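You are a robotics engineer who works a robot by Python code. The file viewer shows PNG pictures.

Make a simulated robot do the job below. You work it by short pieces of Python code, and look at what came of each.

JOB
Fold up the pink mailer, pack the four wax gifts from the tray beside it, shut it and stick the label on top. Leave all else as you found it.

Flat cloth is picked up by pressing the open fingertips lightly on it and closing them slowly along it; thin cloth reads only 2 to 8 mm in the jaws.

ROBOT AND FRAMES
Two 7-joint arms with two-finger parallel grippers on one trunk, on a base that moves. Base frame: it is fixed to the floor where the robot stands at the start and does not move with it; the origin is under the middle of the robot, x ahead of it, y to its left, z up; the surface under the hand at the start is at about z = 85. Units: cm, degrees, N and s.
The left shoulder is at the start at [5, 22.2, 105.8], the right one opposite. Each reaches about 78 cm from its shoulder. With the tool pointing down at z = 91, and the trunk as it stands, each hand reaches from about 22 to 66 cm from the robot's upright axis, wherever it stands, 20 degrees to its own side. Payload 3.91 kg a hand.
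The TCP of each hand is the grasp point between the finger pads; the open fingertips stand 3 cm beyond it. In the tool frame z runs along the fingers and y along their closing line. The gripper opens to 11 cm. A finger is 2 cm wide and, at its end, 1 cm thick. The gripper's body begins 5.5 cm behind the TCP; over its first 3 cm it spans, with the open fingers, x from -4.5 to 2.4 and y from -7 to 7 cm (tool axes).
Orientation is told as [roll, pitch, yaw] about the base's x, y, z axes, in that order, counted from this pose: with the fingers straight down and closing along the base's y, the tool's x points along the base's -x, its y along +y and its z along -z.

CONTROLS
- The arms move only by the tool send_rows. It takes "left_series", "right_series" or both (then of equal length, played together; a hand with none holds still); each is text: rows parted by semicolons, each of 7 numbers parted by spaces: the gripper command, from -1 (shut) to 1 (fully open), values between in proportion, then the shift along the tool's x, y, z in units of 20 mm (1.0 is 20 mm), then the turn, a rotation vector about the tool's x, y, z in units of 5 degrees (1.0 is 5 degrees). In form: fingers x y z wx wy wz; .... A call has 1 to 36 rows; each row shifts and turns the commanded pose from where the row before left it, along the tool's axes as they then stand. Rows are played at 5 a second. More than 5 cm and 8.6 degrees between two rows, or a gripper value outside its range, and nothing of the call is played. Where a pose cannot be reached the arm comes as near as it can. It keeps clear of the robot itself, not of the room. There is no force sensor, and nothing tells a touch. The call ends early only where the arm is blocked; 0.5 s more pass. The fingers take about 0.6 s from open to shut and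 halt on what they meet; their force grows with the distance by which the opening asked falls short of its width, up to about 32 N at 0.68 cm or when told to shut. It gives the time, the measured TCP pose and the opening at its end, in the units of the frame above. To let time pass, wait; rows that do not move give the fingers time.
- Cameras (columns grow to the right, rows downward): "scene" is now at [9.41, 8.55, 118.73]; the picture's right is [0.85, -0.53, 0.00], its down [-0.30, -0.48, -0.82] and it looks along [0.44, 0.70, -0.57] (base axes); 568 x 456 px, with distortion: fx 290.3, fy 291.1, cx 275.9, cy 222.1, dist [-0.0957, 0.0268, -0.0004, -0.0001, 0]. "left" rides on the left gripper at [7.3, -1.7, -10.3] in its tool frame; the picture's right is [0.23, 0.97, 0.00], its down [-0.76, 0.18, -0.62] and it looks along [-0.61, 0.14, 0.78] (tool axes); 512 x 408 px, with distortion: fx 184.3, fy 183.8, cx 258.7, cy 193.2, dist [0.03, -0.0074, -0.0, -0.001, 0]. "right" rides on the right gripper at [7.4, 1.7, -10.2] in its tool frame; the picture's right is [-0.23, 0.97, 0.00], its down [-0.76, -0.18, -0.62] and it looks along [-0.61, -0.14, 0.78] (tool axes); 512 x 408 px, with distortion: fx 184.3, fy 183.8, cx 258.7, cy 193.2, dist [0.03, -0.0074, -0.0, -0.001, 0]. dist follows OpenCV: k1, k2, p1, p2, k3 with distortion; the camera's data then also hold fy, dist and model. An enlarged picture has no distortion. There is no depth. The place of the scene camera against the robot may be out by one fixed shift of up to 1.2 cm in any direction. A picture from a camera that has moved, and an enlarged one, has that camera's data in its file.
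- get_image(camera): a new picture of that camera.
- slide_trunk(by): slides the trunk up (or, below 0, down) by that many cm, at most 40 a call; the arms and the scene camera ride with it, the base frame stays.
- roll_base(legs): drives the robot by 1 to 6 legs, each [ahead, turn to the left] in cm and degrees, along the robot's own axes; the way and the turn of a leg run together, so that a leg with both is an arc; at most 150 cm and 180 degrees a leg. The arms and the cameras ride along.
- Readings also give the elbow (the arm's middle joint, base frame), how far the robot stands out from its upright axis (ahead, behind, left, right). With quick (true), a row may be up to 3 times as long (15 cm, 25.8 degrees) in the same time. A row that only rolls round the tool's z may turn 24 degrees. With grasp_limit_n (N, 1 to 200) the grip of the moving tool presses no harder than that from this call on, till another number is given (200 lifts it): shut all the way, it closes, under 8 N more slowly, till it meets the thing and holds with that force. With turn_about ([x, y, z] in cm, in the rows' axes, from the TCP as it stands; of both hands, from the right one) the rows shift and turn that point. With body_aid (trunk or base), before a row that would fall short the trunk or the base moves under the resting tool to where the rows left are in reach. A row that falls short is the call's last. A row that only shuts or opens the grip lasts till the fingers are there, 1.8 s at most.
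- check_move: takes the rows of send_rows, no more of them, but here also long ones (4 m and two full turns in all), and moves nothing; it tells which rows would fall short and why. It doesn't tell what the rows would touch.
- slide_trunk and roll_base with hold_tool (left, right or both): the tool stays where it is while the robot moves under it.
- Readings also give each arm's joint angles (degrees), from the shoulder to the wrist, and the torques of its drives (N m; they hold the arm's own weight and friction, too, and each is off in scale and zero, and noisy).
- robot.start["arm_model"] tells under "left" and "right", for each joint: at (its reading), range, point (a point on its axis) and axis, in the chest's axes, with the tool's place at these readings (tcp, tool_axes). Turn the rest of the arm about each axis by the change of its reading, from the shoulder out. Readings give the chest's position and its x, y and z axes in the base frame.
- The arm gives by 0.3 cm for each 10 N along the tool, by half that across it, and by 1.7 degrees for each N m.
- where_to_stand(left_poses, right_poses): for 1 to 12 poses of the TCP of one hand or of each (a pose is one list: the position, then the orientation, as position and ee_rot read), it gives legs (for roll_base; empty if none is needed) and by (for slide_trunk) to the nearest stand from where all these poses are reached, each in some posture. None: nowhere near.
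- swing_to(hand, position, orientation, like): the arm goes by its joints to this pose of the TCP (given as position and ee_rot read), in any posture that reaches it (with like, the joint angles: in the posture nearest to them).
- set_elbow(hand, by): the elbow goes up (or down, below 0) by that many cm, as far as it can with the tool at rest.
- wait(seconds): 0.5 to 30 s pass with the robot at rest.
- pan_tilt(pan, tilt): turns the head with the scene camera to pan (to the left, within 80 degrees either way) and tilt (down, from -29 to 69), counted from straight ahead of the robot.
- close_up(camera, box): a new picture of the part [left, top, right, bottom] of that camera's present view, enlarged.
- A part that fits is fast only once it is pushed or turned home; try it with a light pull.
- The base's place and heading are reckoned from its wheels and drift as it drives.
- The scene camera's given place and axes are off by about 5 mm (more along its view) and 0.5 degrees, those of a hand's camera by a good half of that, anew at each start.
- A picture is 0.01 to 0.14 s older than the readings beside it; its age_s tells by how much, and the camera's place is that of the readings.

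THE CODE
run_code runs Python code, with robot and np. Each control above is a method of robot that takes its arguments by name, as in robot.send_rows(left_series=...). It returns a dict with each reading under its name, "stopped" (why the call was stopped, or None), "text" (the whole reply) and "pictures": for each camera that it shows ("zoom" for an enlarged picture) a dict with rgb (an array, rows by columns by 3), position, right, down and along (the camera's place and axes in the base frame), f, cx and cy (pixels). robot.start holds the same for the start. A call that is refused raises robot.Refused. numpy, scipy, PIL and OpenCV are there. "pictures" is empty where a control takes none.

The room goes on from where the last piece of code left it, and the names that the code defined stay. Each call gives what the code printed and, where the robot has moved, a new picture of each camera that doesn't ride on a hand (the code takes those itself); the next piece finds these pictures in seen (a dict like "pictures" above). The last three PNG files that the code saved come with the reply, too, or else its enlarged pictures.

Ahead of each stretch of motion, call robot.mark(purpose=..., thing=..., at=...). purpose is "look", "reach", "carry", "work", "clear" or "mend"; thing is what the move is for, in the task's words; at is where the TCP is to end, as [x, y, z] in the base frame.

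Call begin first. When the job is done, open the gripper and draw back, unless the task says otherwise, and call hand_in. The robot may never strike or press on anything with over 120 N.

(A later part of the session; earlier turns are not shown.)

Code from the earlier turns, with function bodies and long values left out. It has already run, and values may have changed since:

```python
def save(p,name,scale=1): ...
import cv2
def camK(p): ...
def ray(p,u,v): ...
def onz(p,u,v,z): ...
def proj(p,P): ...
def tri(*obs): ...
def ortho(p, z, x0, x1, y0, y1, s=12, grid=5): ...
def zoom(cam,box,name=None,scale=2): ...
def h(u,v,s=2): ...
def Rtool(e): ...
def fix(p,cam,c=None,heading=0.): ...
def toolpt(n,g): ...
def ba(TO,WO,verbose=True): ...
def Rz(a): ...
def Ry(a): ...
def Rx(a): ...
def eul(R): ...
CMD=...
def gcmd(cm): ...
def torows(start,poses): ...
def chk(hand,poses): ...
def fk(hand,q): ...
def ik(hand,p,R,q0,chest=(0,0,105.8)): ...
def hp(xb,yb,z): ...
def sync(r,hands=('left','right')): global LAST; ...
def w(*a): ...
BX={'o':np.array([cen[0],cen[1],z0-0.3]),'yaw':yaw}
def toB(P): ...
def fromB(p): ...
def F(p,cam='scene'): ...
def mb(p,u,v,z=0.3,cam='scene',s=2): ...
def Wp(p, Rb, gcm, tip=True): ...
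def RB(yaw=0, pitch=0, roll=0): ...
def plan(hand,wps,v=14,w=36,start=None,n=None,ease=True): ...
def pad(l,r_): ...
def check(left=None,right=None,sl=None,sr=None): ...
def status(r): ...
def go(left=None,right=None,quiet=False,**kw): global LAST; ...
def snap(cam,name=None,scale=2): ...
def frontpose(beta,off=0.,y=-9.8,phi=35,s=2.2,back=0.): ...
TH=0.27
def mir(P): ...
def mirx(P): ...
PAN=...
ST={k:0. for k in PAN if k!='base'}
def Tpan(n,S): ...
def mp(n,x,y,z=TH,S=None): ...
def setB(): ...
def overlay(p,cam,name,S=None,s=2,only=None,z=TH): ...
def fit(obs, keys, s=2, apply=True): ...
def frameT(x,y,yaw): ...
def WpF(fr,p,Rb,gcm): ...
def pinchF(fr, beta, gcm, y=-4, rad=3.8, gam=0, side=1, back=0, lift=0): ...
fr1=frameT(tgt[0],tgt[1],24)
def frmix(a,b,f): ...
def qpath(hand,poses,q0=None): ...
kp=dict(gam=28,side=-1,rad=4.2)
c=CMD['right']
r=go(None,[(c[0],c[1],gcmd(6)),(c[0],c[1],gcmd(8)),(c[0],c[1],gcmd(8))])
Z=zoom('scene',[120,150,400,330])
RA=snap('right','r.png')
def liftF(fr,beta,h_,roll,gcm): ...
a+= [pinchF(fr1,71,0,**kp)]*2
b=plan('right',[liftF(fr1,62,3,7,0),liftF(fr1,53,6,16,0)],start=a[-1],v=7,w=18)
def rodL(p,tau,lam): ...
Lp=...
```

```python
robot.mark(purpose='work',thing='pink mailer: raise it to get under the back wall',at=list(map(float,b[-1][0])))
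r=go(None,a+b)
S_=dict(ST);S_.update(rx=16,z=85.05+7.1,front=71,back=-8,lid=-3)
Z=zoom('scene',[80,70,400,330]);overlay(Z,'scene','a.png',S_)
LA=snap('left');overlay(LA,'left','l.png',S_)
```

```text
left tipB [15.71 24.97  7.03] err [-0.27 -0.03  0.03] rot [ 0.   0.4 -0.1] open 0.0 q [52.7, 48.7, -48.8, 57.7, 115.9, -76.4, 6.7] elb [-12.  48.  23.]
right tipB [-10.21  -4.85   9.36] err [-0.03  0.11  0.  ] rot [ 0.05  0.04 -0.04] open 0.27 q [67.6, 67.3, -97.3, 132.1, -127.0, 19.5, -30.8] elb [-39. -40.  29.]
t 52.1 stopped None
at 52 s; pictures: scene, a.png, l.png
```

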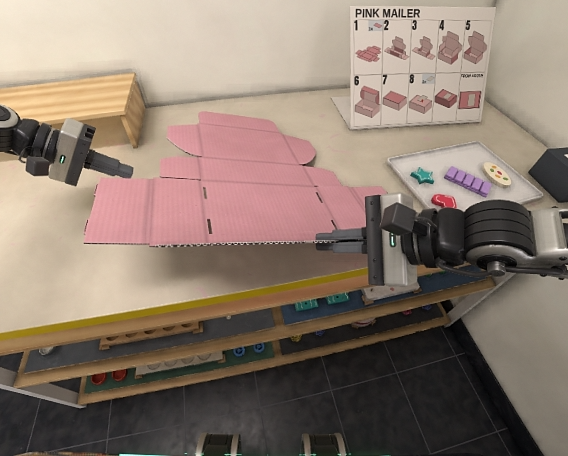

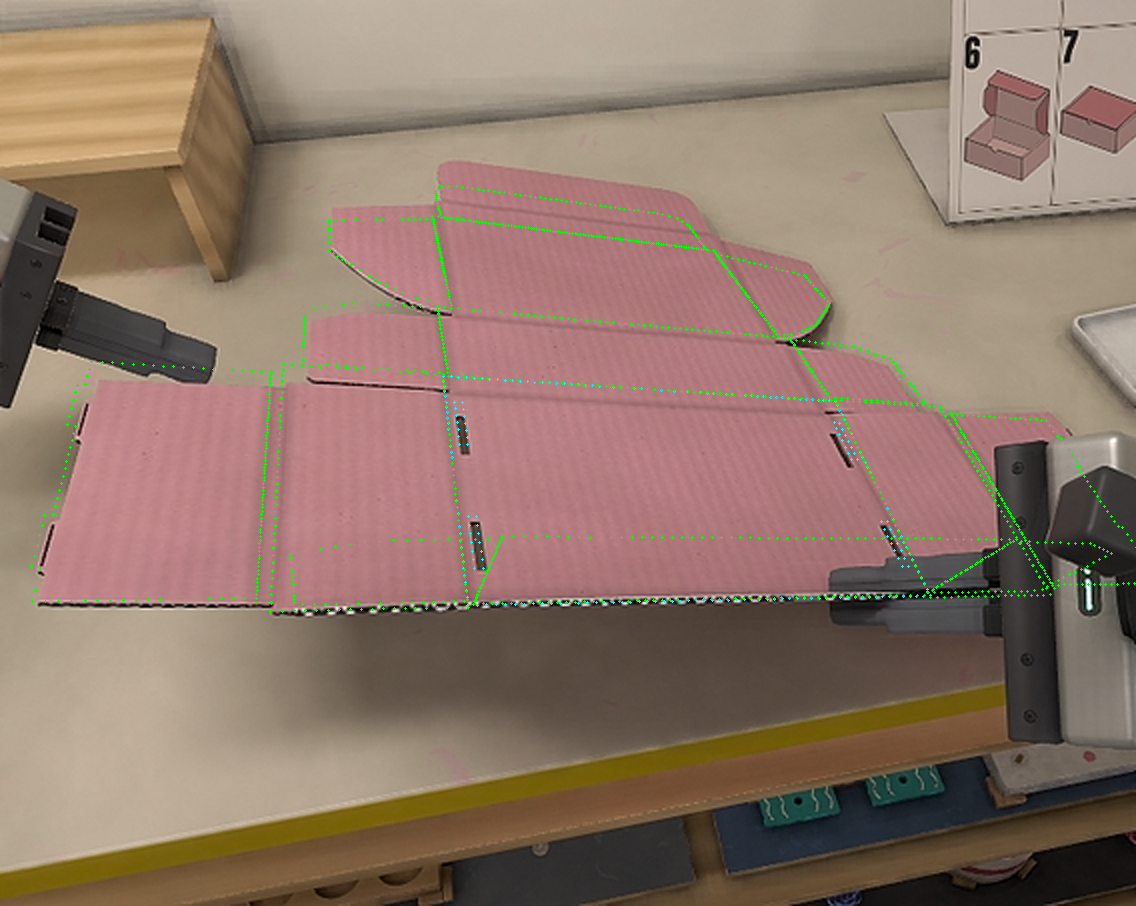

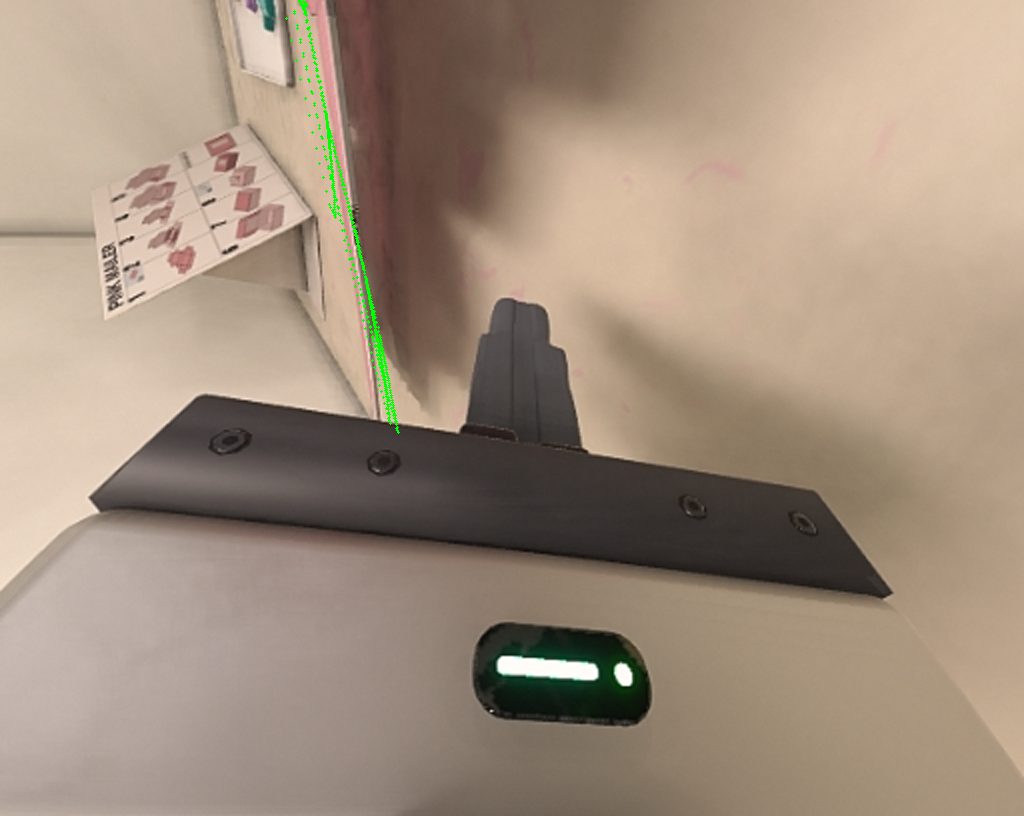

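```python
ST0=dict(ST)
ST.update(rx=16,z=85.05+7.1)
def tiepinch(S): pass
fit([(Z,'scene',(476,570),'base',(-5.62,11.4)),(Z,'scene',(480,522),'base',(-2.45,11.0)),(Z,'scene',(461,454),'base',(2.45,11.4)),(Z,'scene',(464,416),'base',(5.62,11.0)),(Z,'scene',(853,467),'base',(2.45,-11.4)),(Z,'scene',(830,434),'base',(5.62,-11.0)),
(Z,'scene',(271,610),'oL',(-7.75,19.65)),(Z,'scene',(275,381),'oL',(7.75,19.65)),(Z,'scene',(310,319),'eBL',(13.65,18.75)),(Z,'scene',(331,207),'dL',(27.2,17.55)),(Z,'scene',(331,248),'dL',(22,17.55)),(Z,'scene',(452,313),'dL',(15.7,10.75)),
(Z,'scene',(600,604),'front',(-15.42,-11,TH/2),(-15.42,11,TH/2))],['x','y','z','yaw','rx','ry','back','lid','front'])
from matplotlib.path import Path as _P
```

```text
fit {'x': 35.05, 'y': 59.55, 'z': 91.74, 'yaw': 25.16, 'rx': 16.04, 'ry': 4.13, 'back': -0.33, 'lid': 0.38, 'front': 48.46} max res 0.35
Traceback (most recent call last):
  File "code31", line 8, in <module>
    from matplotlib.path import Path as _P
ModuleNotFoundError: No module named 'matplotlib'
at 52 s; pictures: none, as the robot has not moved
```

```python
def polypts(P,d=0.35):
    P=np.array(P,float);out=[]
    for i in range(len(P)):
        a,b=P[i],P[(i+1)%len(P)];out.append(np.linspace(a,b,max(2,int(np.linalg.norm(a-b)/0.25)+1)))
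    lo,hi=P.min(0),P.max(0);C=P.astype(np.float32).reshape(-1,1,2)
    G=[(x,y) for x in np.arange(lo[0],hi[0],d) for y in np.arange(lo[1],hi[1],d) if cv2.pointPolygonTest(C,(float(x),float(y)),False)>0]
    return np.vstack(out+([np.array(G)] if G else []))
PPT={n:(lambda A:np.c_[A,np.full(len(A),TH/2),np.ones(len(A))])(polypts(PAN[n][3])) for n in PAN}
def sdbox(Q,lo,hi):
    lo,hi=np.array(lo),np.array(hi);q=np.abs(Q-(lo+hi)/2)-(hi-lo)/2
    return np.linalg.norm(np.maximum(q,0),axis=1)+np.minimum(q.max(1),0)
def sdcap(Q,a,b,r):
    a,b=np.array(a,float),np.array(b,float);t=np.clip((Q-a)@(b-a)/((b-a)@(b-a)+1e-9),0,1)
    return np.linalg.norm(Q-a-t[:,None]*(b-a),axis=1)-r
def handsd(Q,hand,w):
    s=-1 if hand=='left' else 1;k=w/2
    d={}
    for nm,sg in(('f+',1),('f-',-1)):
        Qs=Q*[1,sg,1]
        d[nm]=np.minimum(sdbox(Qs,[-1,k,0.7],[1,k+1,3]),sdbox(Qs,[-1,k,-5],[1,k+1.5,0.7]))
    d['body']=np.minimum.reduce([sdbox(Q,[-2.4,-5.7,-11.3],[2.4,5.7,-5.5]),sdbox(Q,[-1.3,-k-1.8,-7],[1.3,k+1.8,-4.7]),sdbox(Q,[-4.5,-1.8,-9],[-2,1.8,-5.5])])
    d['cam']=np.minimum(sdcap(Q,[8.1,1.9*s,-11.3],[8.2,1.9*s,-11.4],2.2),sdcap(Q,[8.1,1.9*s,-11.3],[3,0.7*s,-13],0.9))
    d['wrist']=sdcap(Q,[0,0,-14],[0,0,-19],3.9)
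    return d
def clear(hand,pose,S=None,thr=1.0,w=None):
    S=S or ST;P,R,gv=pose[:3];w=(gv+1)*5.5 if w is None else w;out={}
    for n in PAN:
        Q=((PPT[n]@Tpan(n,S).T)[:,:3]-P)@R
        if np.linalg.norm(Q,axis=1).min()>26: continue
        for k,v in handsd(Q,hand,w).items():
            m=v.min()-TH/2
            if m<thr: out[n+':'+k]=round(float(m),2)
    s=-1 if hand=='left' else 1
    C=np.array([[x,y,z] for x in(-1,1) for y in(-w/2-1,w/2+1) for z in (3,)]+[[x,y,z] for x in(-2.4,2.4) for y in(-5.7,5.7) for z in(-5.5,-11.3)]+[[-4.5,y,z] for y in(-1.8,1.8) for z in(-5.5,-9)]+[[x,y,-4.7] for x in(-1.3,1.3) for y in(-w/2-1.8,w/2+1.8)])
    zt=(C@R.T+P)[:,2]-85.05;zc=(R@np.array([8.1,1.9*s,-11.3])+P)[2]-85.05-2.2;zw=min((R@np.array([0,0,z])+P)[2] for z in(-14,-19))-85.05-3.9
    for k,v in(('tbl:tip',zt[:4].min()),('tbl:body',zt[4:].min()),('tbl:cam',zc),('tbl:wrist',zw)):
        if v<thr: out[k]=round(float(v),2)
    return out
print({k:round(v,1) for k,v in ST.items() if v})
for n,p in(('lid',(17,9)),('dL',(18,14.75)),('eBL',(13.65,18.75))): print(n,toB(mp(n,*p,0)))
for x,y,z,tau in[(17,9.3,3.8,18),(17.3,9.3,4.8,12),(17.3,9.5,5.5,8),(17.6,9.5,5.5,8),(17.6,9.3,6,5)]:
    print(x,y,z,tau,clear('left',rodL([x,y,z],tau,0)))
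```

```text
{'front': 48.5, 'back': -0.3, 'lid': 0.4, 'x': 35.1, 'y': 59.6, 'yaw': 25.2, 'z': 91.7, 'rx': 16.0, 'ry': 4.1}
lid [16.81  9.05  7.91]
dL [17.81 14.6   9.42]
eBL [13.47 18.35 10.84]
17 9.3 3.8 18 {'eBL:body': -0.15, 'dL:body': 0.37, 'iL:cam': 0.82}
17.3 9.3 4.8 12 {'eBL:body': 0.4, 'dL:body': 0.72, 'tbl:body': 0.99}
17.3 9.5 5.5 8 {'eBL:body': 0.67}
17.6 9.5 5.5 8 {'eBL:body': 0.94}
17.6 9.3 6 5 {'lid:f-': 0.79, 'eBL:body': 0.97, 'dL:f-': 0.75}
at 52 s; pictures: none, as the robot has not moved
```

```python
Lp=plan('left',[rodL([17.2,17,6.3],22,0),rodL([17.5,9.4,5.3],9,0)+(9,)],v=12)
print([clear('left',p,thr=0.6) for p in Lp[-6:]])
robot.mark(purpose='reach',thing='back wall of the mailer',at=list(map(float,Lp[-1][0])))
Rp=[tuple(CMD['right'])]*len(Lp)+plan('right',[liftF(fr1,54,3,8,0),liftF(fr1,55,0.1,0,0)],v=6,w=16)
print(check(Lp,Rp))
r=go(Lp,Rp)
ST.update(ST0);ST.update(front=71,ry=-15,z=85.05+7.65*np.sin(np.radians(15)))
c=fromB([-7.65*(1-np.cos(np.radians(15))),0,0]);ST.update(x=c[0],y=c[1])
Z=zoom('scene',[80,70,400,330]);overlay(Z,'scene','a.png')
LA=snap('left');overlay(LA,'left','l.png')
```

```text
[{}, {'iL:cam': 0.55}, {}, {}, {}, {}]
16 rows (step 1): every row is in reach
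left tipB [17.26  9.37  5.22] err [-0.23 -0.03 -0.09] rot [-0.1  0.2 -0.1] open 0.0 q [51.4, 21.8, -40.0, 29.8, 129.6, -76.2, -14.4] elb [-10.  36.  18.]
right tipB [-9.84 -3.98  3.79] err [0.22 0.01 0.1 ] rot [ 0.32 -0.08 -0.03] open 0.27 q [64.2, 56.7, -97.0, 130.6, -143.3, 38.8, -21.7] elb [-35. -39.  26.]
t 55.6 stopped None
at 56 s; pictures: scene, a.png, l.png
```

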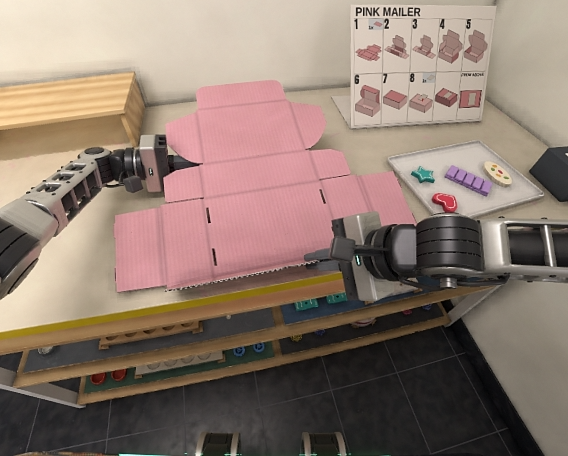

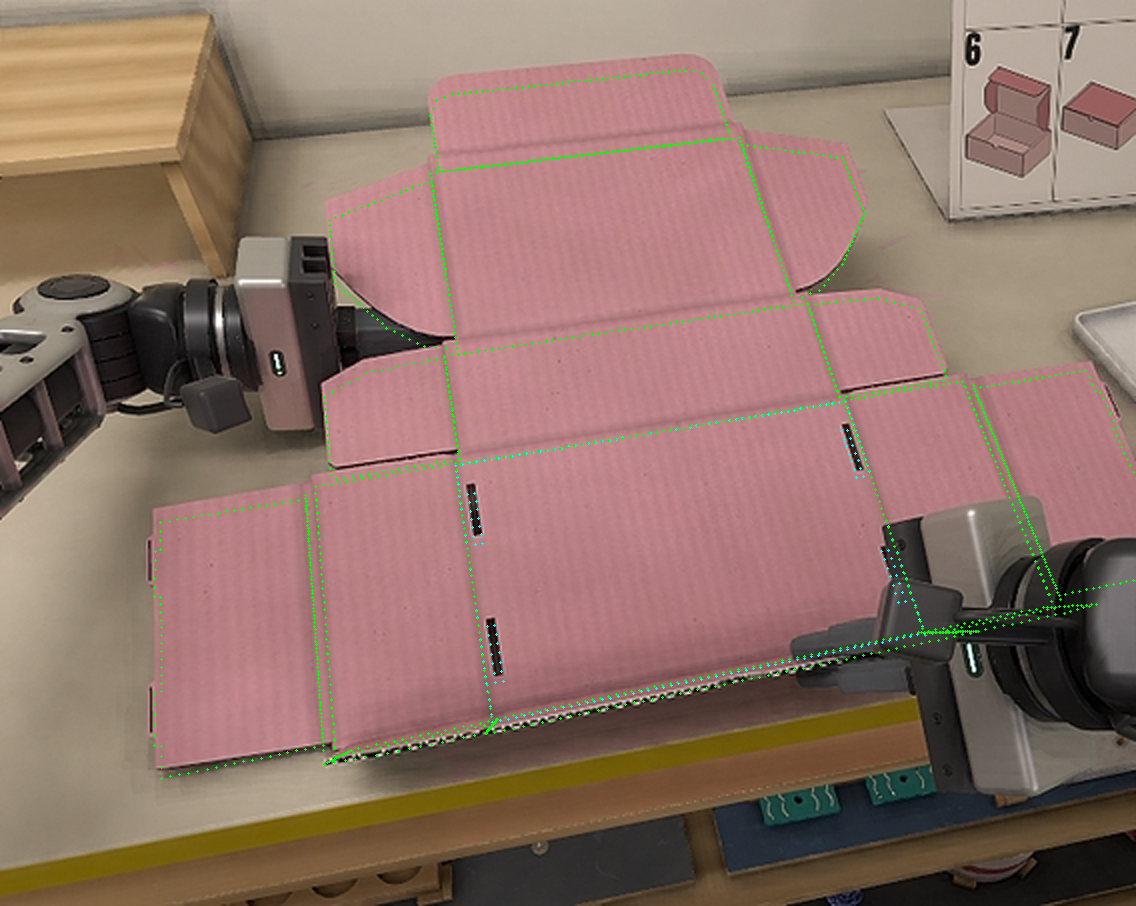

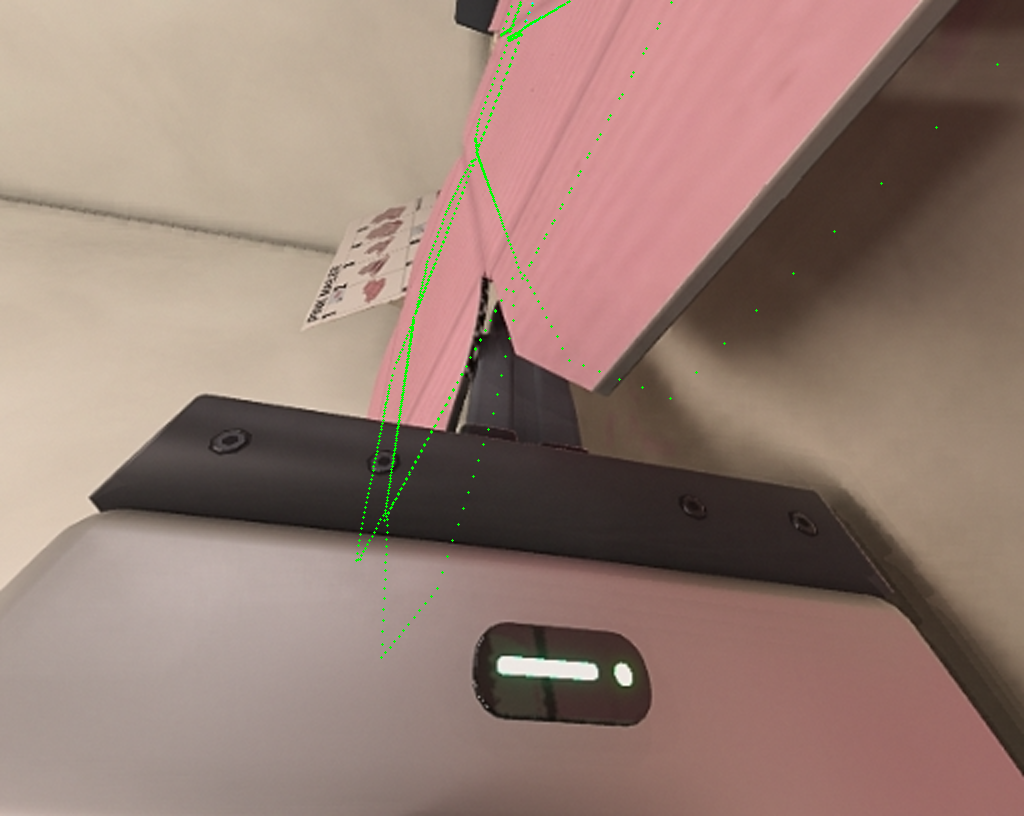

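```python
fit([(Z,'scene',(494,676),'base',(-5.62,11.4)),(Z,'scene',(494,618),'base',(-2.45,11.0)),(Z,'scene',(473,536),'base',(2.45,11.4)),(Z,'scene',(475,484),'base',(5.62,11.0)),(Z,'scene',(863,470),'base',(2.45,-11.4)),(Z,'scene',(842,424),'base',(5.62,-11.0)),
(Z,'scene',(154,507),'iL',(7.07,27.87)),(Z,'scene',(1090,363),'iR',(7.07,-27.87)),(Z,'scene',(321,384),'eBL',(13.65,18.75)),(Z,'scene',(846,144),'dR',(27.2,-17.55)),(Z,'scene',(455,337),'dL',(15.7,10.75)),(Z,'scene',(429,157),'lid',(30.25,10.75))],['x','y','z','yaw','rx','ry','back','lid'])
print(toB(mp('base',-7.65,-11,0)),toB(mp('base',-7.65,11,0)))
SP=dict(ST)
c=mp('base',-7.65,0,0)+Rz(ST['yaw'])@np.array([7.65,0,0]);ST.update(x=c[0],y=c[1],z=85.05,rx=0,ry=0,back=45,lid=0);setB()
def press(pose,Fb):
    P,R,gv=pose[:3];Ft=R.T@(Rz(BX['yaw'])@np.array(Fb,float))
    return (P+R@(Ft*[0.015,0.015,0.03]),R,gv)
def holdpose(x,y,pitch,w,F=0,yaw=0,z=0.28):
    # x: the tips' lower edge on the board
    R=Rz(yaw)@RB(0,pitch);p=np.array([x,y,z])-0.93*R[:,0]
    return press(Wp(p,R,w),[0,0,-F])
def touch(n,pt,Rb,S,w=0,side=-1,pen=0.15,fingers=(1,-1)):
    # place the tips so that their leading corner touches panel n at flat point pt (side -1: outer face)
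    T=Tpan(n,S);N=T[:3,2]*side;R=Rz(BX['yaw'])@Rb
    X=(T@np.array([pt[0],pt[1],0 if side<0 else TH,1]))[:3]
    C=np.array([[x,f*y,3] for x in(-.93,.93) for f in fingers for y in(w/2+0.02,w/2+0.93)])@R.T
    d=C@N;wt=np.exp(-(d-d.min())/0.25);wt/=wt.sum();c=wt@C;c=c+N*(d.min()-c@N)
    return (X-c-N*pen,R,gcmd(w))
def RL(tau,lam): return Rz(-lam)@RB(0,0,-(90-tau))
def backpose(be,r_,y,tau,lam,lid=0,pen=0.15):
    S=dict(ST);S.update(back=be,lid=lid)
    return touch('lid' if r_>7.66 else 'back',(7.65+r_,y),RL(tau,lam),S,pen=pen),S
SCH=[(45,9.3,9.4,9,0,0),(58,9.3,9.4,10,4,0),(72,9.2,9.3,12,10,2),(86,8.9,9.2,16,15,4),(100,8.2,9.1,23,17,5),(115,7.2,9,32,17,6),(130,6.5,9,41,15,8)]
for s in SCH:
    p,S=backpose(*s);S['front']=55
    print(s[0],toB(p[0]+3*p[1][:,2]),clear('left',p,S,0.6),'| R',clear('right',holdpose(-4.6,2,min(40,15+(s[0]-45)*0.5),9),S,1.2))
```

```text
fit {'x': 35.2, 'y': 59.56, 'z': 87.27, 'yaw': 23.66, 'rx': 0.27, 'ry': -19.27, 'back': -4.65, 'lid': 1.76} max res 0.11
[ -7.27 -10.96  -0.35] [-7.18 11.04 -0.25]
45 [15.2   9.53  5.86] {'lid:f+': 0.32, 'lid:f-': -0.25, 'eBL:body': 0.58, 'dL:f+': 0.03, 'dL:f-': -0.88, 'dL:body': -0.07} | R {'base:f+': 0.03, 'base:f-': 0.03, 'tbl:tip': 0.26}
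58 [13.6   9.46  7.27] {'lid:f+': 0.24, 'lid:f-': -0.23, 'dL:f+': 0.14, 'dL:f-': -0.55, 'dL:body': -0.76} | R {'base:f+': 0.04, 'base:f-': 0.04, 'tbl:tip': 0.25}
72 [11.49  9.24  8.4 ] {'back:f+': 0.39, 'lid:f+': 0.09, 'lid:f-': -0.15, 'dL:f+': 0.21, 'dL:f-': -0.09, 'dL:body': -1.1} | R {'base:f+': 0.04, 'base:f-': 0.04, 'tbl:tip': 0.25}
86 [9.13 8.99 8.9 ] {'back:f+': 0.04, 'lid:f+': -0.07, 'lid:f-': -0.16, 'dL:f+': 0.24, 'dL:f-': 0.24, 'dL:body': 0.22} | R {'base:f+': 0.04, 'base:f-': 0.04, 'front:body': 0.89, 'tbl:tip': 0.24}
100 [7.12 8.75 8.42] {'back:f+': -0.13, 'lid:f+': -0.15, 'lid:f-': -0.03, 'eBL:f+': 0.58, 'dL:f+': 0.31, 'dL:f-': 0.56} | R {'base:f+': 0.04, 'base:f-': 0.04, 'front:body': 0.15, 'tbl:tip': 0.24}
115 [5.54 8.55 7.01] {'back:f+': -0.08, 'back:f-': 0.02, 'lid:f+': 0.07, 'lid:f-': 0.02} | R {'base:f+': 0.04, 'base:f-': 0.04, 'front:body': 0.15, 'tbl:tip': 0.24}
130 [4.37 8.42 5.6 ] {'back:f+': -0.13, 'back:f-': 0.14, 'lid:f-': 0.44} | R {'base:f+': 0.04, 'base:f-': 0.04, 'front:body': 0.15, 'tbl:tip': 0.24}
at 56 s; pictures: none, as the robot has not moved
```

```python
ST.update(x=fr1[0][0],y=fr1[0][1],yaw=23.8);setB()
SCH=[(46,9.3,9.6,4,2,0),(58,9.3,9.6,0,8,0),(72,9.2,9.5,2,15,2),(86,8.9,9.3,10,19,4),(100,8.2,9.2,20,20,5),(115,7.2,9.1,31,19,6),(130,6.5,9,41,15,8)]
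for s in SCH:
    p,S=backpose(*s);S['front']=55
    print(s[0],toB(p[0]+3*p[1][:,2]),clear('left',p,S,0.7))
print('now',clear('left',CMD['left'],SP,0.7))
c=CMD['right']
Rp=plan('right',[pinchF(fr1,55,3,lift=0.1,**kp),pinchF(fr1,56,3.5,back=5,lift=0.1,**kp),Wp([-8,-2.5,11.2],RB(-50,18,14),6),Wp([-4.2,1.6,8.5],RB(-8,15,2),9),holdpose(-4.6,2,15,9,z=2.0)],v=12,w=40)
for p in Rp[1::2]: print(toB(p[0]+3*p[1][:,2]),clear('right',p,SP,0.7))
print(check(None,Rp))
```

```text
46 [15.09  9.62  5.97] {'lid:f+': 0.42, 'lid:f-': -0.22, 'dL:f+': 0.37, 'dL:f-': -0.49, 'dL:body': 0.04}
58 [13.59  9.47  7.26] {'lid:f+': 0.29, 'lid:f-': -0.13, 'dL:f+': 0.42, 'dL:f-': -0.15, 'dL:body': 0.08}
72 [11.46  9.27  8.42] {'back:f+': 0.35, 'lid:f+': 0.05, 'lid:f-': -0.14, 'dL:f+': 0.34, 'dL:f-': 0.07, 'dL:body': 0.03}
86 [9.1  9.01 8.92] {'back:f+': 0.04, 'lid:f+': -0.09, 'lid:f-': -0.17, 'eBL:f+': 0.7, 'dL:f+': 0.3, 'dL:f-': 0.3}
100 [7.1  8.81 8.43] {'back:f+': -0.14, 'back:f-': 0.62, 'lid:f+': -0.16, 'lid:f-': -0.04, 'eBL:f+': 0.65, 'dL:f+': 0.36, 'dL:f-': 0.56}
115 [5.53 8.63 7.  ] {'back:f+': -0.14, 'back:f-': 0.03, 'lid:f+': 0.05, 'lid:f-': 0.04}
130 [4.37 8.42 5.6 ] {'back:f+': -0.13, 'back:f-': 0.14, 'lid:f+': 0.63, 'lid:f-': 0.44}
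now {'lid:f-': 0.7, 'dL:f-': -0.22, 'dL:body': 0.24}
[-10.64  -4.61   4.39] {}
[-12.36  -6.31   8.06] {}
[-10.32  -4.54  10.27] {}
[-7.97 -2.47 11.2 ] {}
[-6.41 -0.74 10.79] {}
[-5.04  0.81  9.83] {}
[-4.16  1.63  8.37] {}
[-3.74  1.99  3.74] {}
17 rows (step 1): every row is in reach
at 56 s; pictures: scene
```

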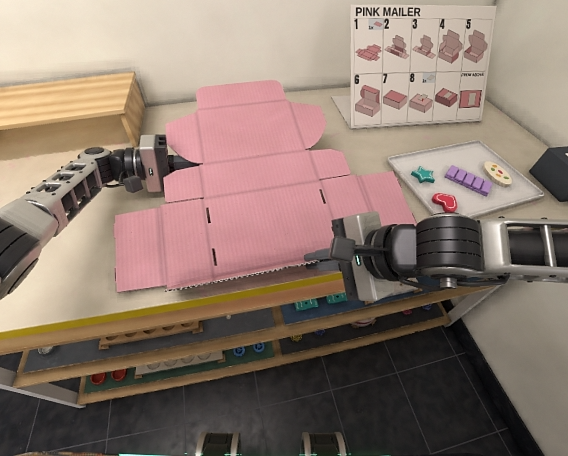

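```python
robot.mark(purpose='reach',thing='base of the mailer',at=list(map(float,Rp[-1][0])))
r=go(None,Rp)
Z=zoom('scene',[80,70,400,330]);overlay(Z,'scene','a.png',SP)
RA=snap('right');overlay(RA,'right','r.png',SP)
```

```text
left tipB [17.23  9.41  5.22] err [-0.23 -0.05 -0.09] rot [-0.1  0.2 -0.1] open 0.0 q [51.2, 22.2, -40.0, 30.9, 129.6, -75.8, -13.8] elb [-9. 35. 18.]
right tipB [-3.46  2.03  2.37] err [0.25 0.03 0.13] rot [-0.1  -0.    0.17] open 8.98 q [89.8, 13.4, -110.2, 103.0, -110.8, 67.8, -97.5] elb [-17. -24.  33.]
t 59.7 stopped None
at 60 s; pictures: scene, a.png, r.png
```

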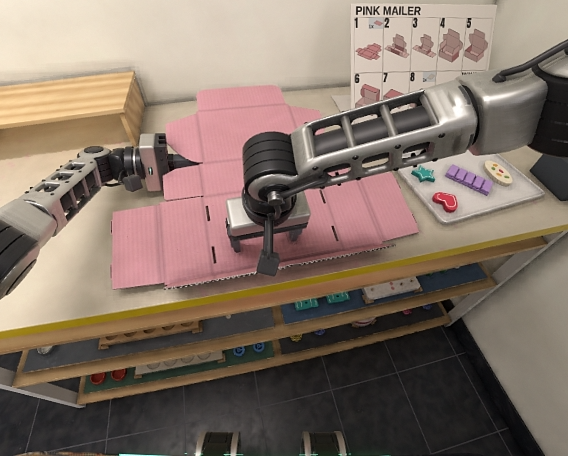

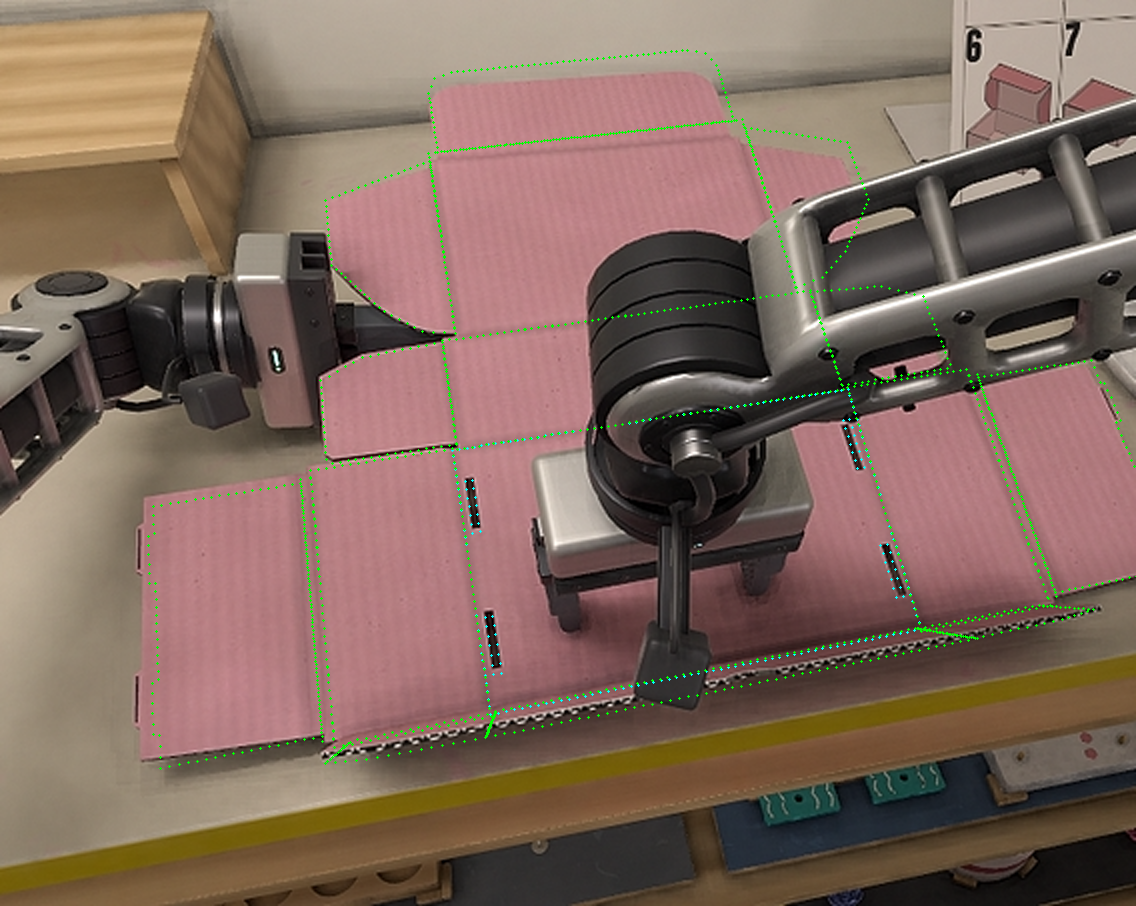

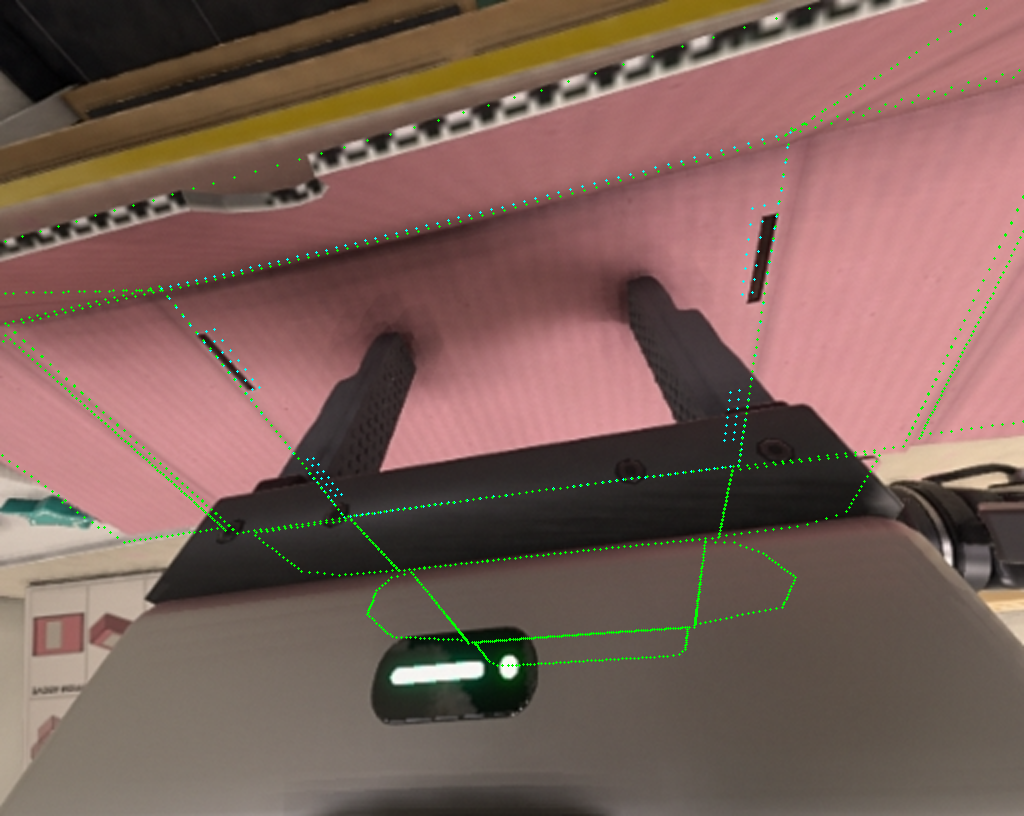

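```python
robot.mark(purpose='work',thing='back wall of the mailer',at=list(map(float,backpose(*SCH[3])[0][0])))
R1=[holdpose(-4.6,2,15,9,z=1.4),holdpose(-4.6,2,15,9,z=1.0),holdpose(-4.6,2,16,9,z=0.65),holdpose(-4.6,2,17,9,z=0.3),holdpose(-4.6,2,19,9,F=15),holdpose(-4.6,2,21,9,F=28)]
L1=[tuple(CMD['left'])]+plan('left',[backpose(*SCH[0])[0]],n=4,ease=False);L1+=[L1[-1]]
L2=plan('left',[backpose(*s)[0] for s in SCH[1:4]],start=L1[-1],v=5)
R2=[holdpose(-4.6,2,p,9,F=28) for p in np.linspace(21,34,len(L2)+1)[1:]]
print(check(L1+L2,R1+R2))
r=go(L1+L2,R1+R2);print(r['left_joint torques'],r['right_joint torques'])
ST.update(back=86,lid=0,front=62)
Z=zoom('scene',[80,20,400,330]);overlay(Z,'scene','a.png')
LA=snap('left');overlay(LA,'left','l.png')
RA=snap('right');overlay(RA,'right','r.png')
```

```text
14 rows (step 1): every row is in reach
left tipB [8.82 8.96 9.22] err [-0.28 -0.05  0.3 ] rot [ 0.03  0.09 -0.  ] open 0.0 q [48.2, 28.3, -42.5, 49.7, 128.4, -85.8, -6.4] elb [-11.  39.  18.]
right tipB [-3.51  2.1   0.74] err [0.1  0.08 0.63] rot [ 0.08 -0.7   0.36] open 8.95 q [84.9, 13.8, -117.4, 113.1, -143.9, 70.7, -75.7] elb [-18. -24.  31.]
t 63.0 stopped None
[11.33, 2.27, 3.94, 3.13, 1.11, -0.55, -0.15] [5.84, 0.35, 2.5, 0.69, 0.62, -0.64, 0.09]
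at 63 s; pictures: scene, a.png, l.png, r.png
```

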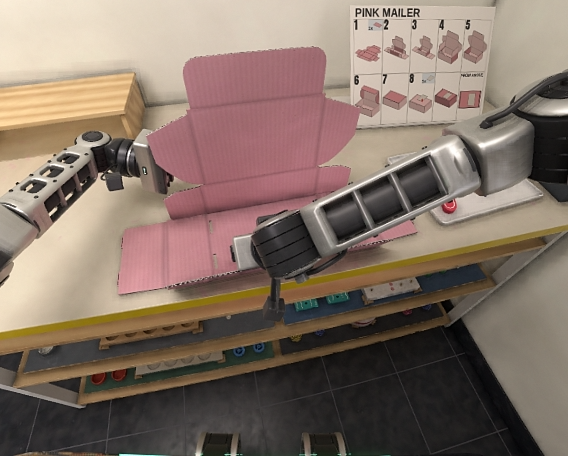

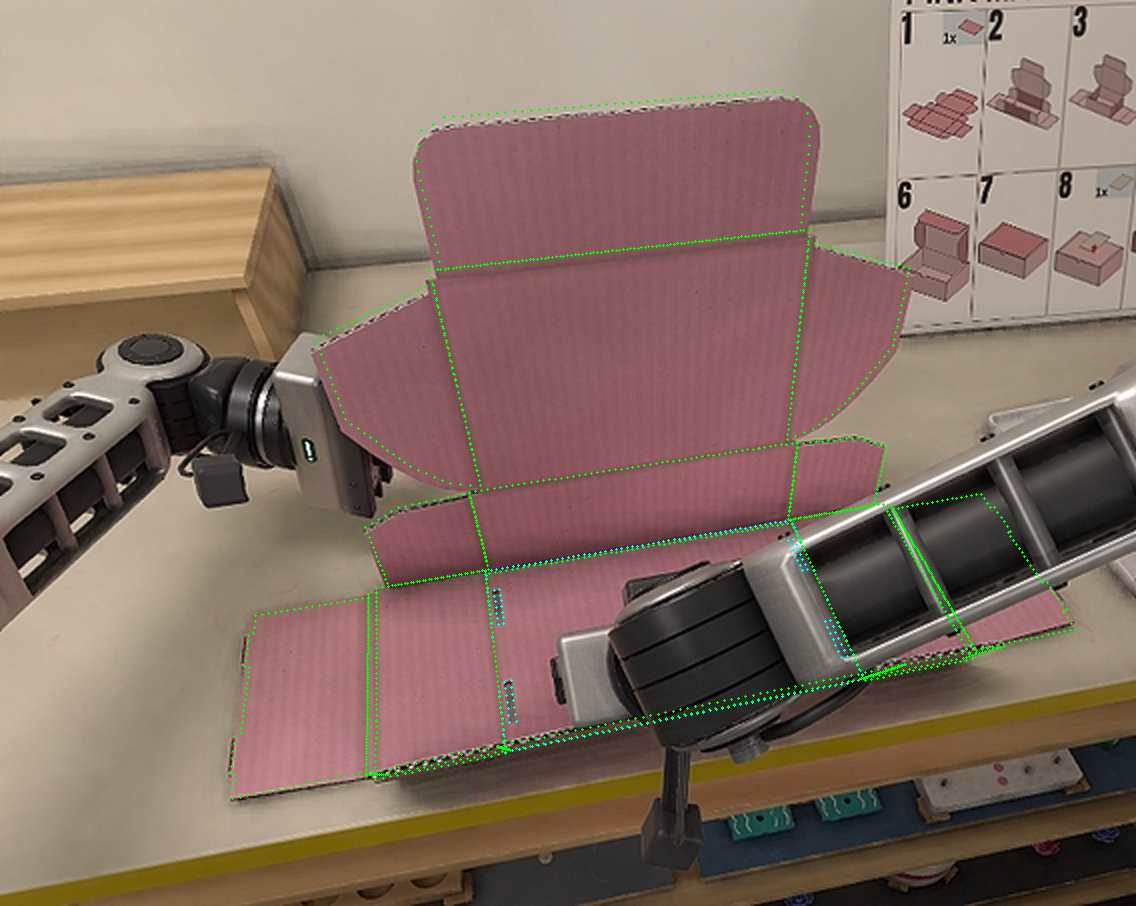

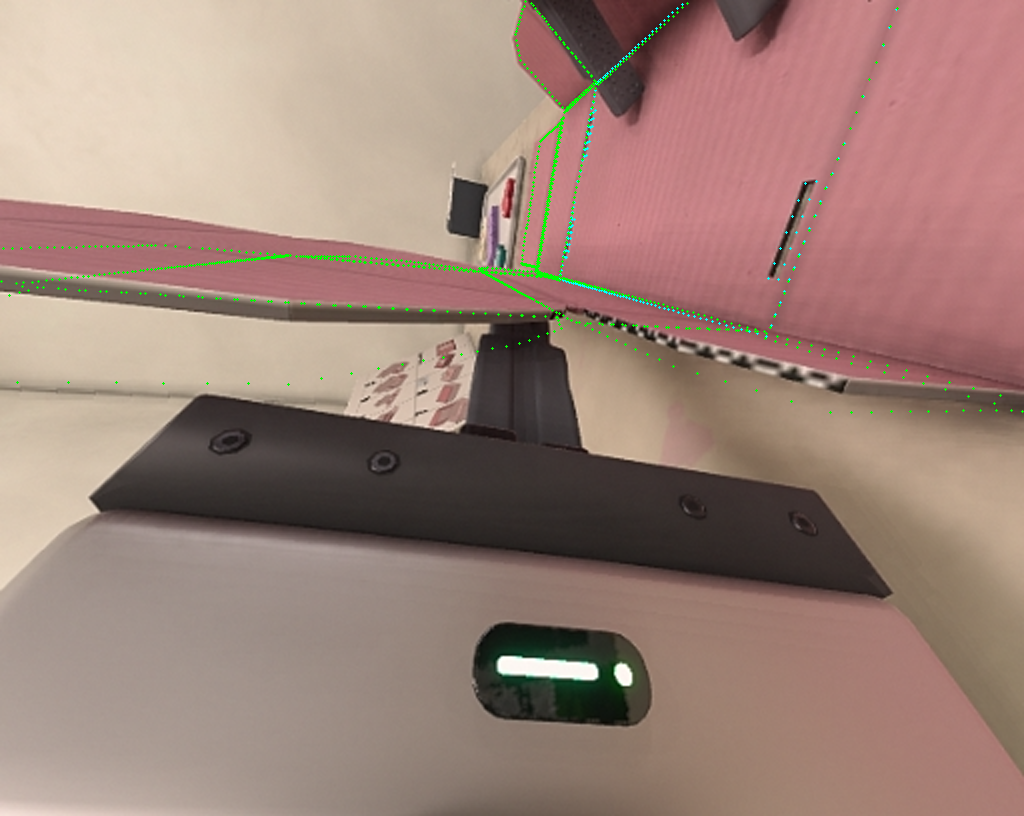

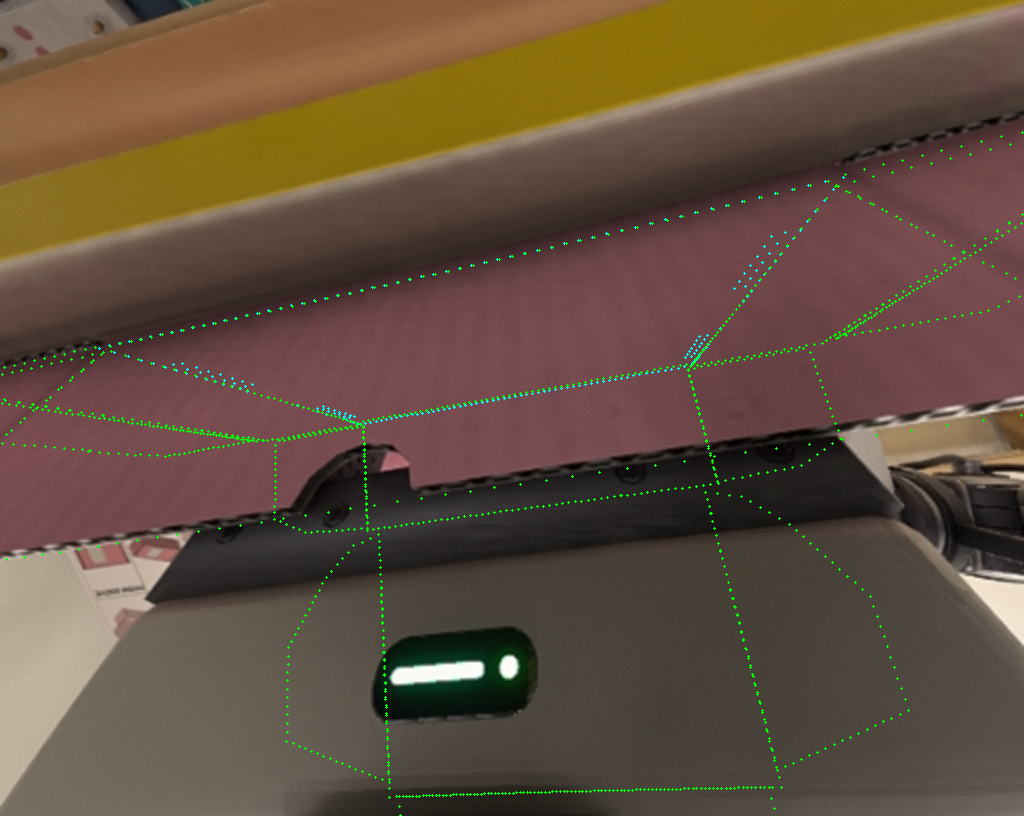

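```python
robot.mark(purpose='work',thing='back wall of the mailer',at=list(map(float,backpose(*SCH[6])[0][0])))
L2=plan('left',[backpose(*s,pen=0.0)[0] for s in SCH[4:7]],v=5,w=25)
R2=[holdpose(-4.6,2,p,9,F=30) for p in np.minimum(41,np.linspace(34,46,len(L2)+1)[1:])]
print(check(L2,R2))
r=go(L2,R2);print(r['left_joint torques'],r['right_joint torques'])
ST.update(back=130,lid=3,front=55)
Z=zoom('scene',[80,20,400,330]);overlay(Z,'scene','a.png')
LA=snap('left');overlay(LA,'left','l.png')
```

```text
8 rows (step 1): every row is in reach
left tipB [4.22 8.42 5.88] err [-0.24 -0.    0.17] rot [-0.04  0.22 -0.4 ] open 0.0 q [50.0, 41.4, -56.3, 85.2, 104.6, -67.1, 24.2] elb [-12.  45.  20.]
right tipB [-3.64  2.13  0.9 ] err [-0.    0.12  0.68] rot [ 0.  -0.9  0.3] open 8.95 q [82.8, 13.5, -119.9, 115.5, -154.9, 74.9, -69.7] elb [-18. -24.  30.]
t 65.0 stopped None
[10.1, 3.13, 4.61, 2.6, 0.34, 0.13, -0.09] [4.71, -0.28, 1.97, 0.76, 0.66, -0.79, 0.2]
at 65 s; pictures: scene, a.png, l.png
```

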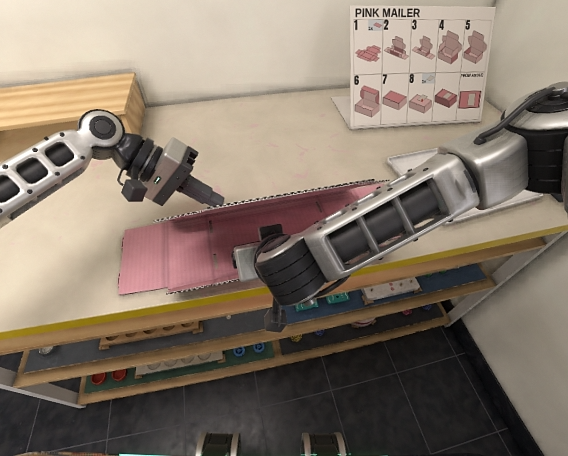

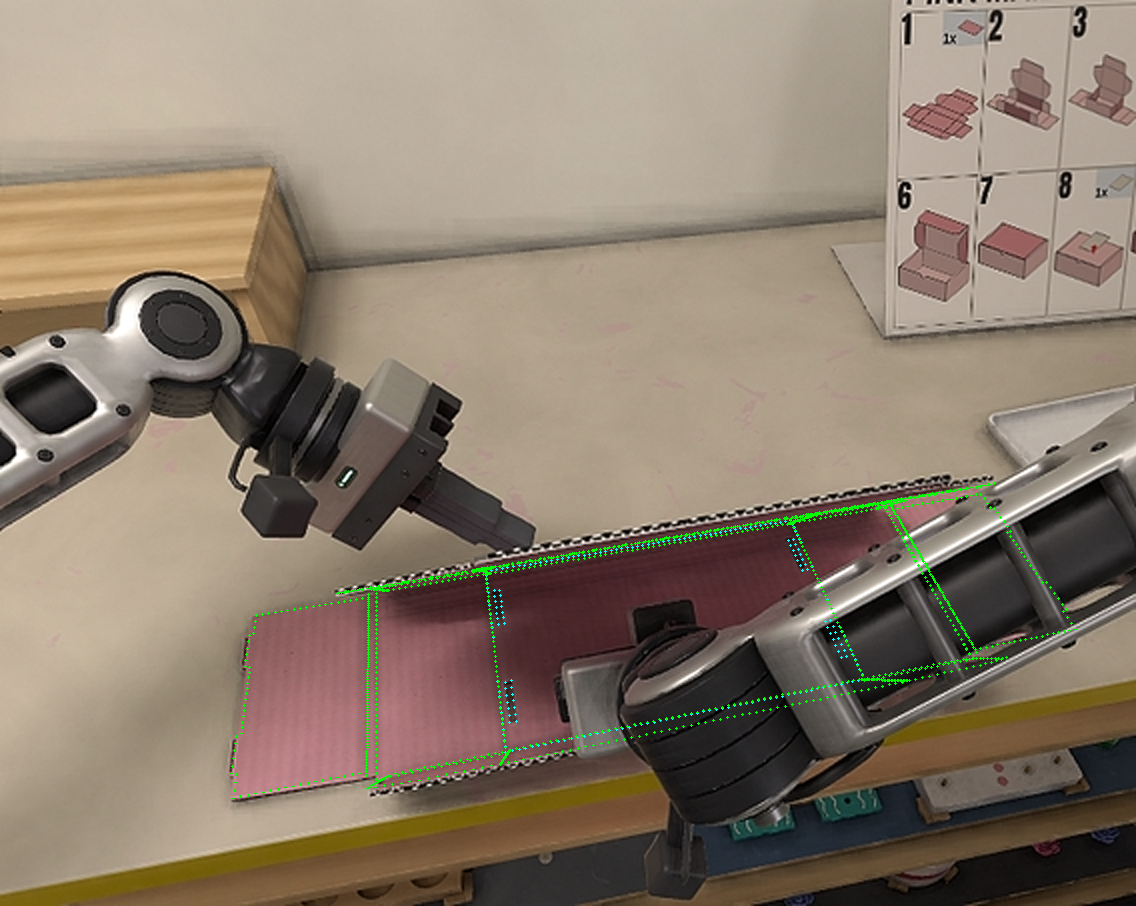

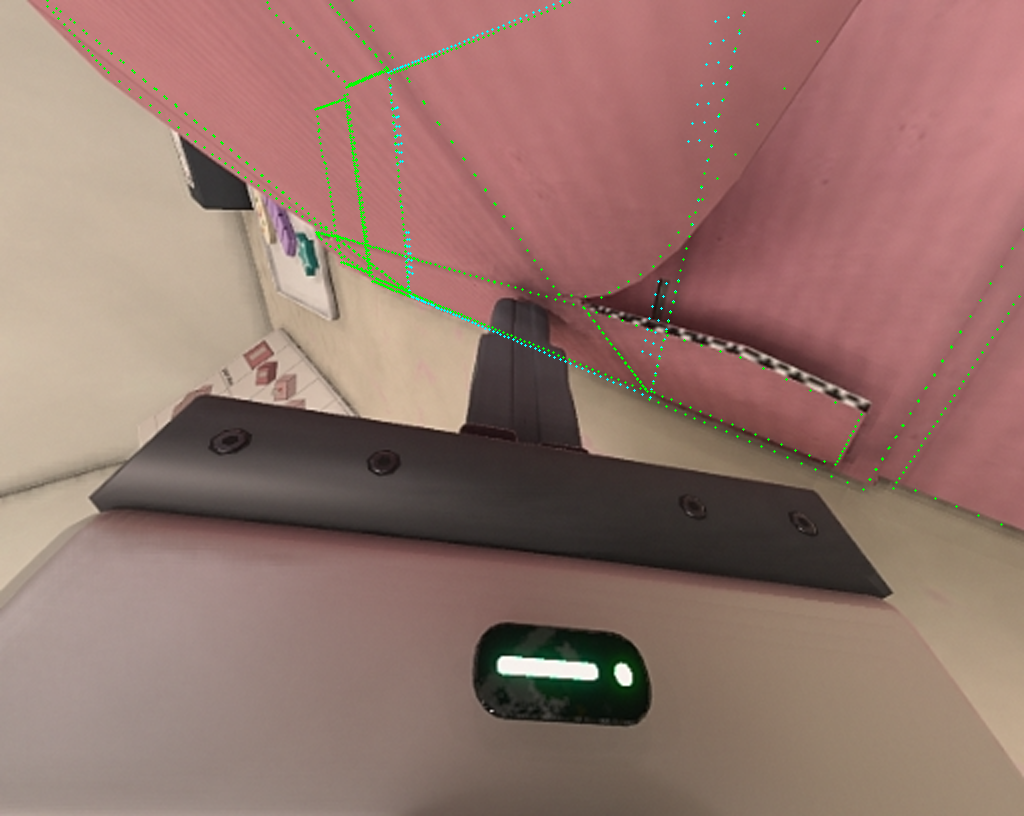

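```python
SCH2=[(136,6.5,9,44,13,2),(148,6.5,9,49,9,0),(160,6.5,9,53,5,-8),(168,6.5,9,55,2,-18),(174,6.5,9,56,0,-25)]
L3=plan('left',[backpose(*SCH2[0],pen=0.05)[0]],n=2,ease=False)
Rp=[tuple(CMD['right'])]*2+plan('right',[holdpose(-4.6,2,41,9,z=0.6),Wp([-11,0.5,9.2],RB(0,44,3),9),Wp([-12,-12,10],RB(0,40,14),9),Wp([-9,-25,11],RB(0,25,15),9)],v=13)
S=dict(ST);S.update(back=136,lid=2,front=68)
for p in Rp[2::1]: print(toB(p[0]+3*p[1][:,2]),clear('right',p,S,0.8))
print(check(L3,Rp))
for s in SCH2:
    p,S=backpose(*s);S['front']=60
    print(s[0],toB(p[0]+3*p[1][:,2]),clear('left',p,S,0.7))
```

```text
[-3.97  2.    1.42] {'base:f+': 0.51, 'base:f-': 0.5, 'front:f+': 0.2, 'front:f-': 0.2, 'front:body': -0.43, 'tuck:wrist': 0.56, 'tbl:tip': 0.76}
[-5.39  2.03  3.83] {'front:f+': 0.43, 'front:f-': 0.33, 'lid:body': 0.43, 'tuck:body': 0.32, 'tuck:wrist': 0.27}
[-7.5   1.93  6.19] {'front:f+': 0.43, 'front:f-': 0.24, 'tuck:body': 0.12}
[-9.59  1.54  8.1 ] {'front:f+': 0.21, 'front:f-': -0.05, 'tuck:body': 0.22}
[-10.93   0.64   9.15] {'tuck:body': 0.59}
[-11.47  -0.96   9.42] {'tuck:body': 0.67}
[-11.83  -3.3    9.59] {'tuck:body': 0.67}
[-12.02  -6.07   9.7 ] {'tuck:body': 0.59}
[-12.08  -8.94   9.81] {'tuck:body': 0.47}
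[-12.02 -11.6    9.97] {}
[-11.88 -14.03  10.11] {}
[-11.55 -16.47  10.26] {}
[-11.03 -18.93  10.44] {}
[-10.33 -21.37  10.65] {}
[ -9.48 -23.8   10.88] {}
[ -9. -25.  11.] {}
18 rows (step 1): right hand would fall short: row 9, 10, 11, 12, 13 (row 9: joint 4 at its end (1 is at the shoulder); short by 1.3 cm and 1.0 degrees; another posture of the arm reaches the last pose; with body_aid the robot looks for a place from which the rows are in reach)
136 [3.87 8.39 5.17] {'back:f+': -0.08, 'back:f-': 0.21, 'lid:f+': 0.66, 'lid:f-': 0.54}
148 [3.01 8.36 4.13] {'back:f+': -0.04, 'back:f-': 0.31}
160 [2.33 8.36 2.93] {'back:f+': -0.1, 'back:f-': 0.35}
168 [1.91 8.39 2.07] {'back:f+': -0.06, 'back:f-': 0.35, 'lid:f+': 0.64, 'lid:f-': 0.69}
174 [1.55 8.4  1.38] {'base:f+': 0.55, 'back:f+': -0.08, 'back:f-': 0.38, 'lid:f+': 0.38, 'lid:f-': 0.55}
at 65 s; pictures: scene
```

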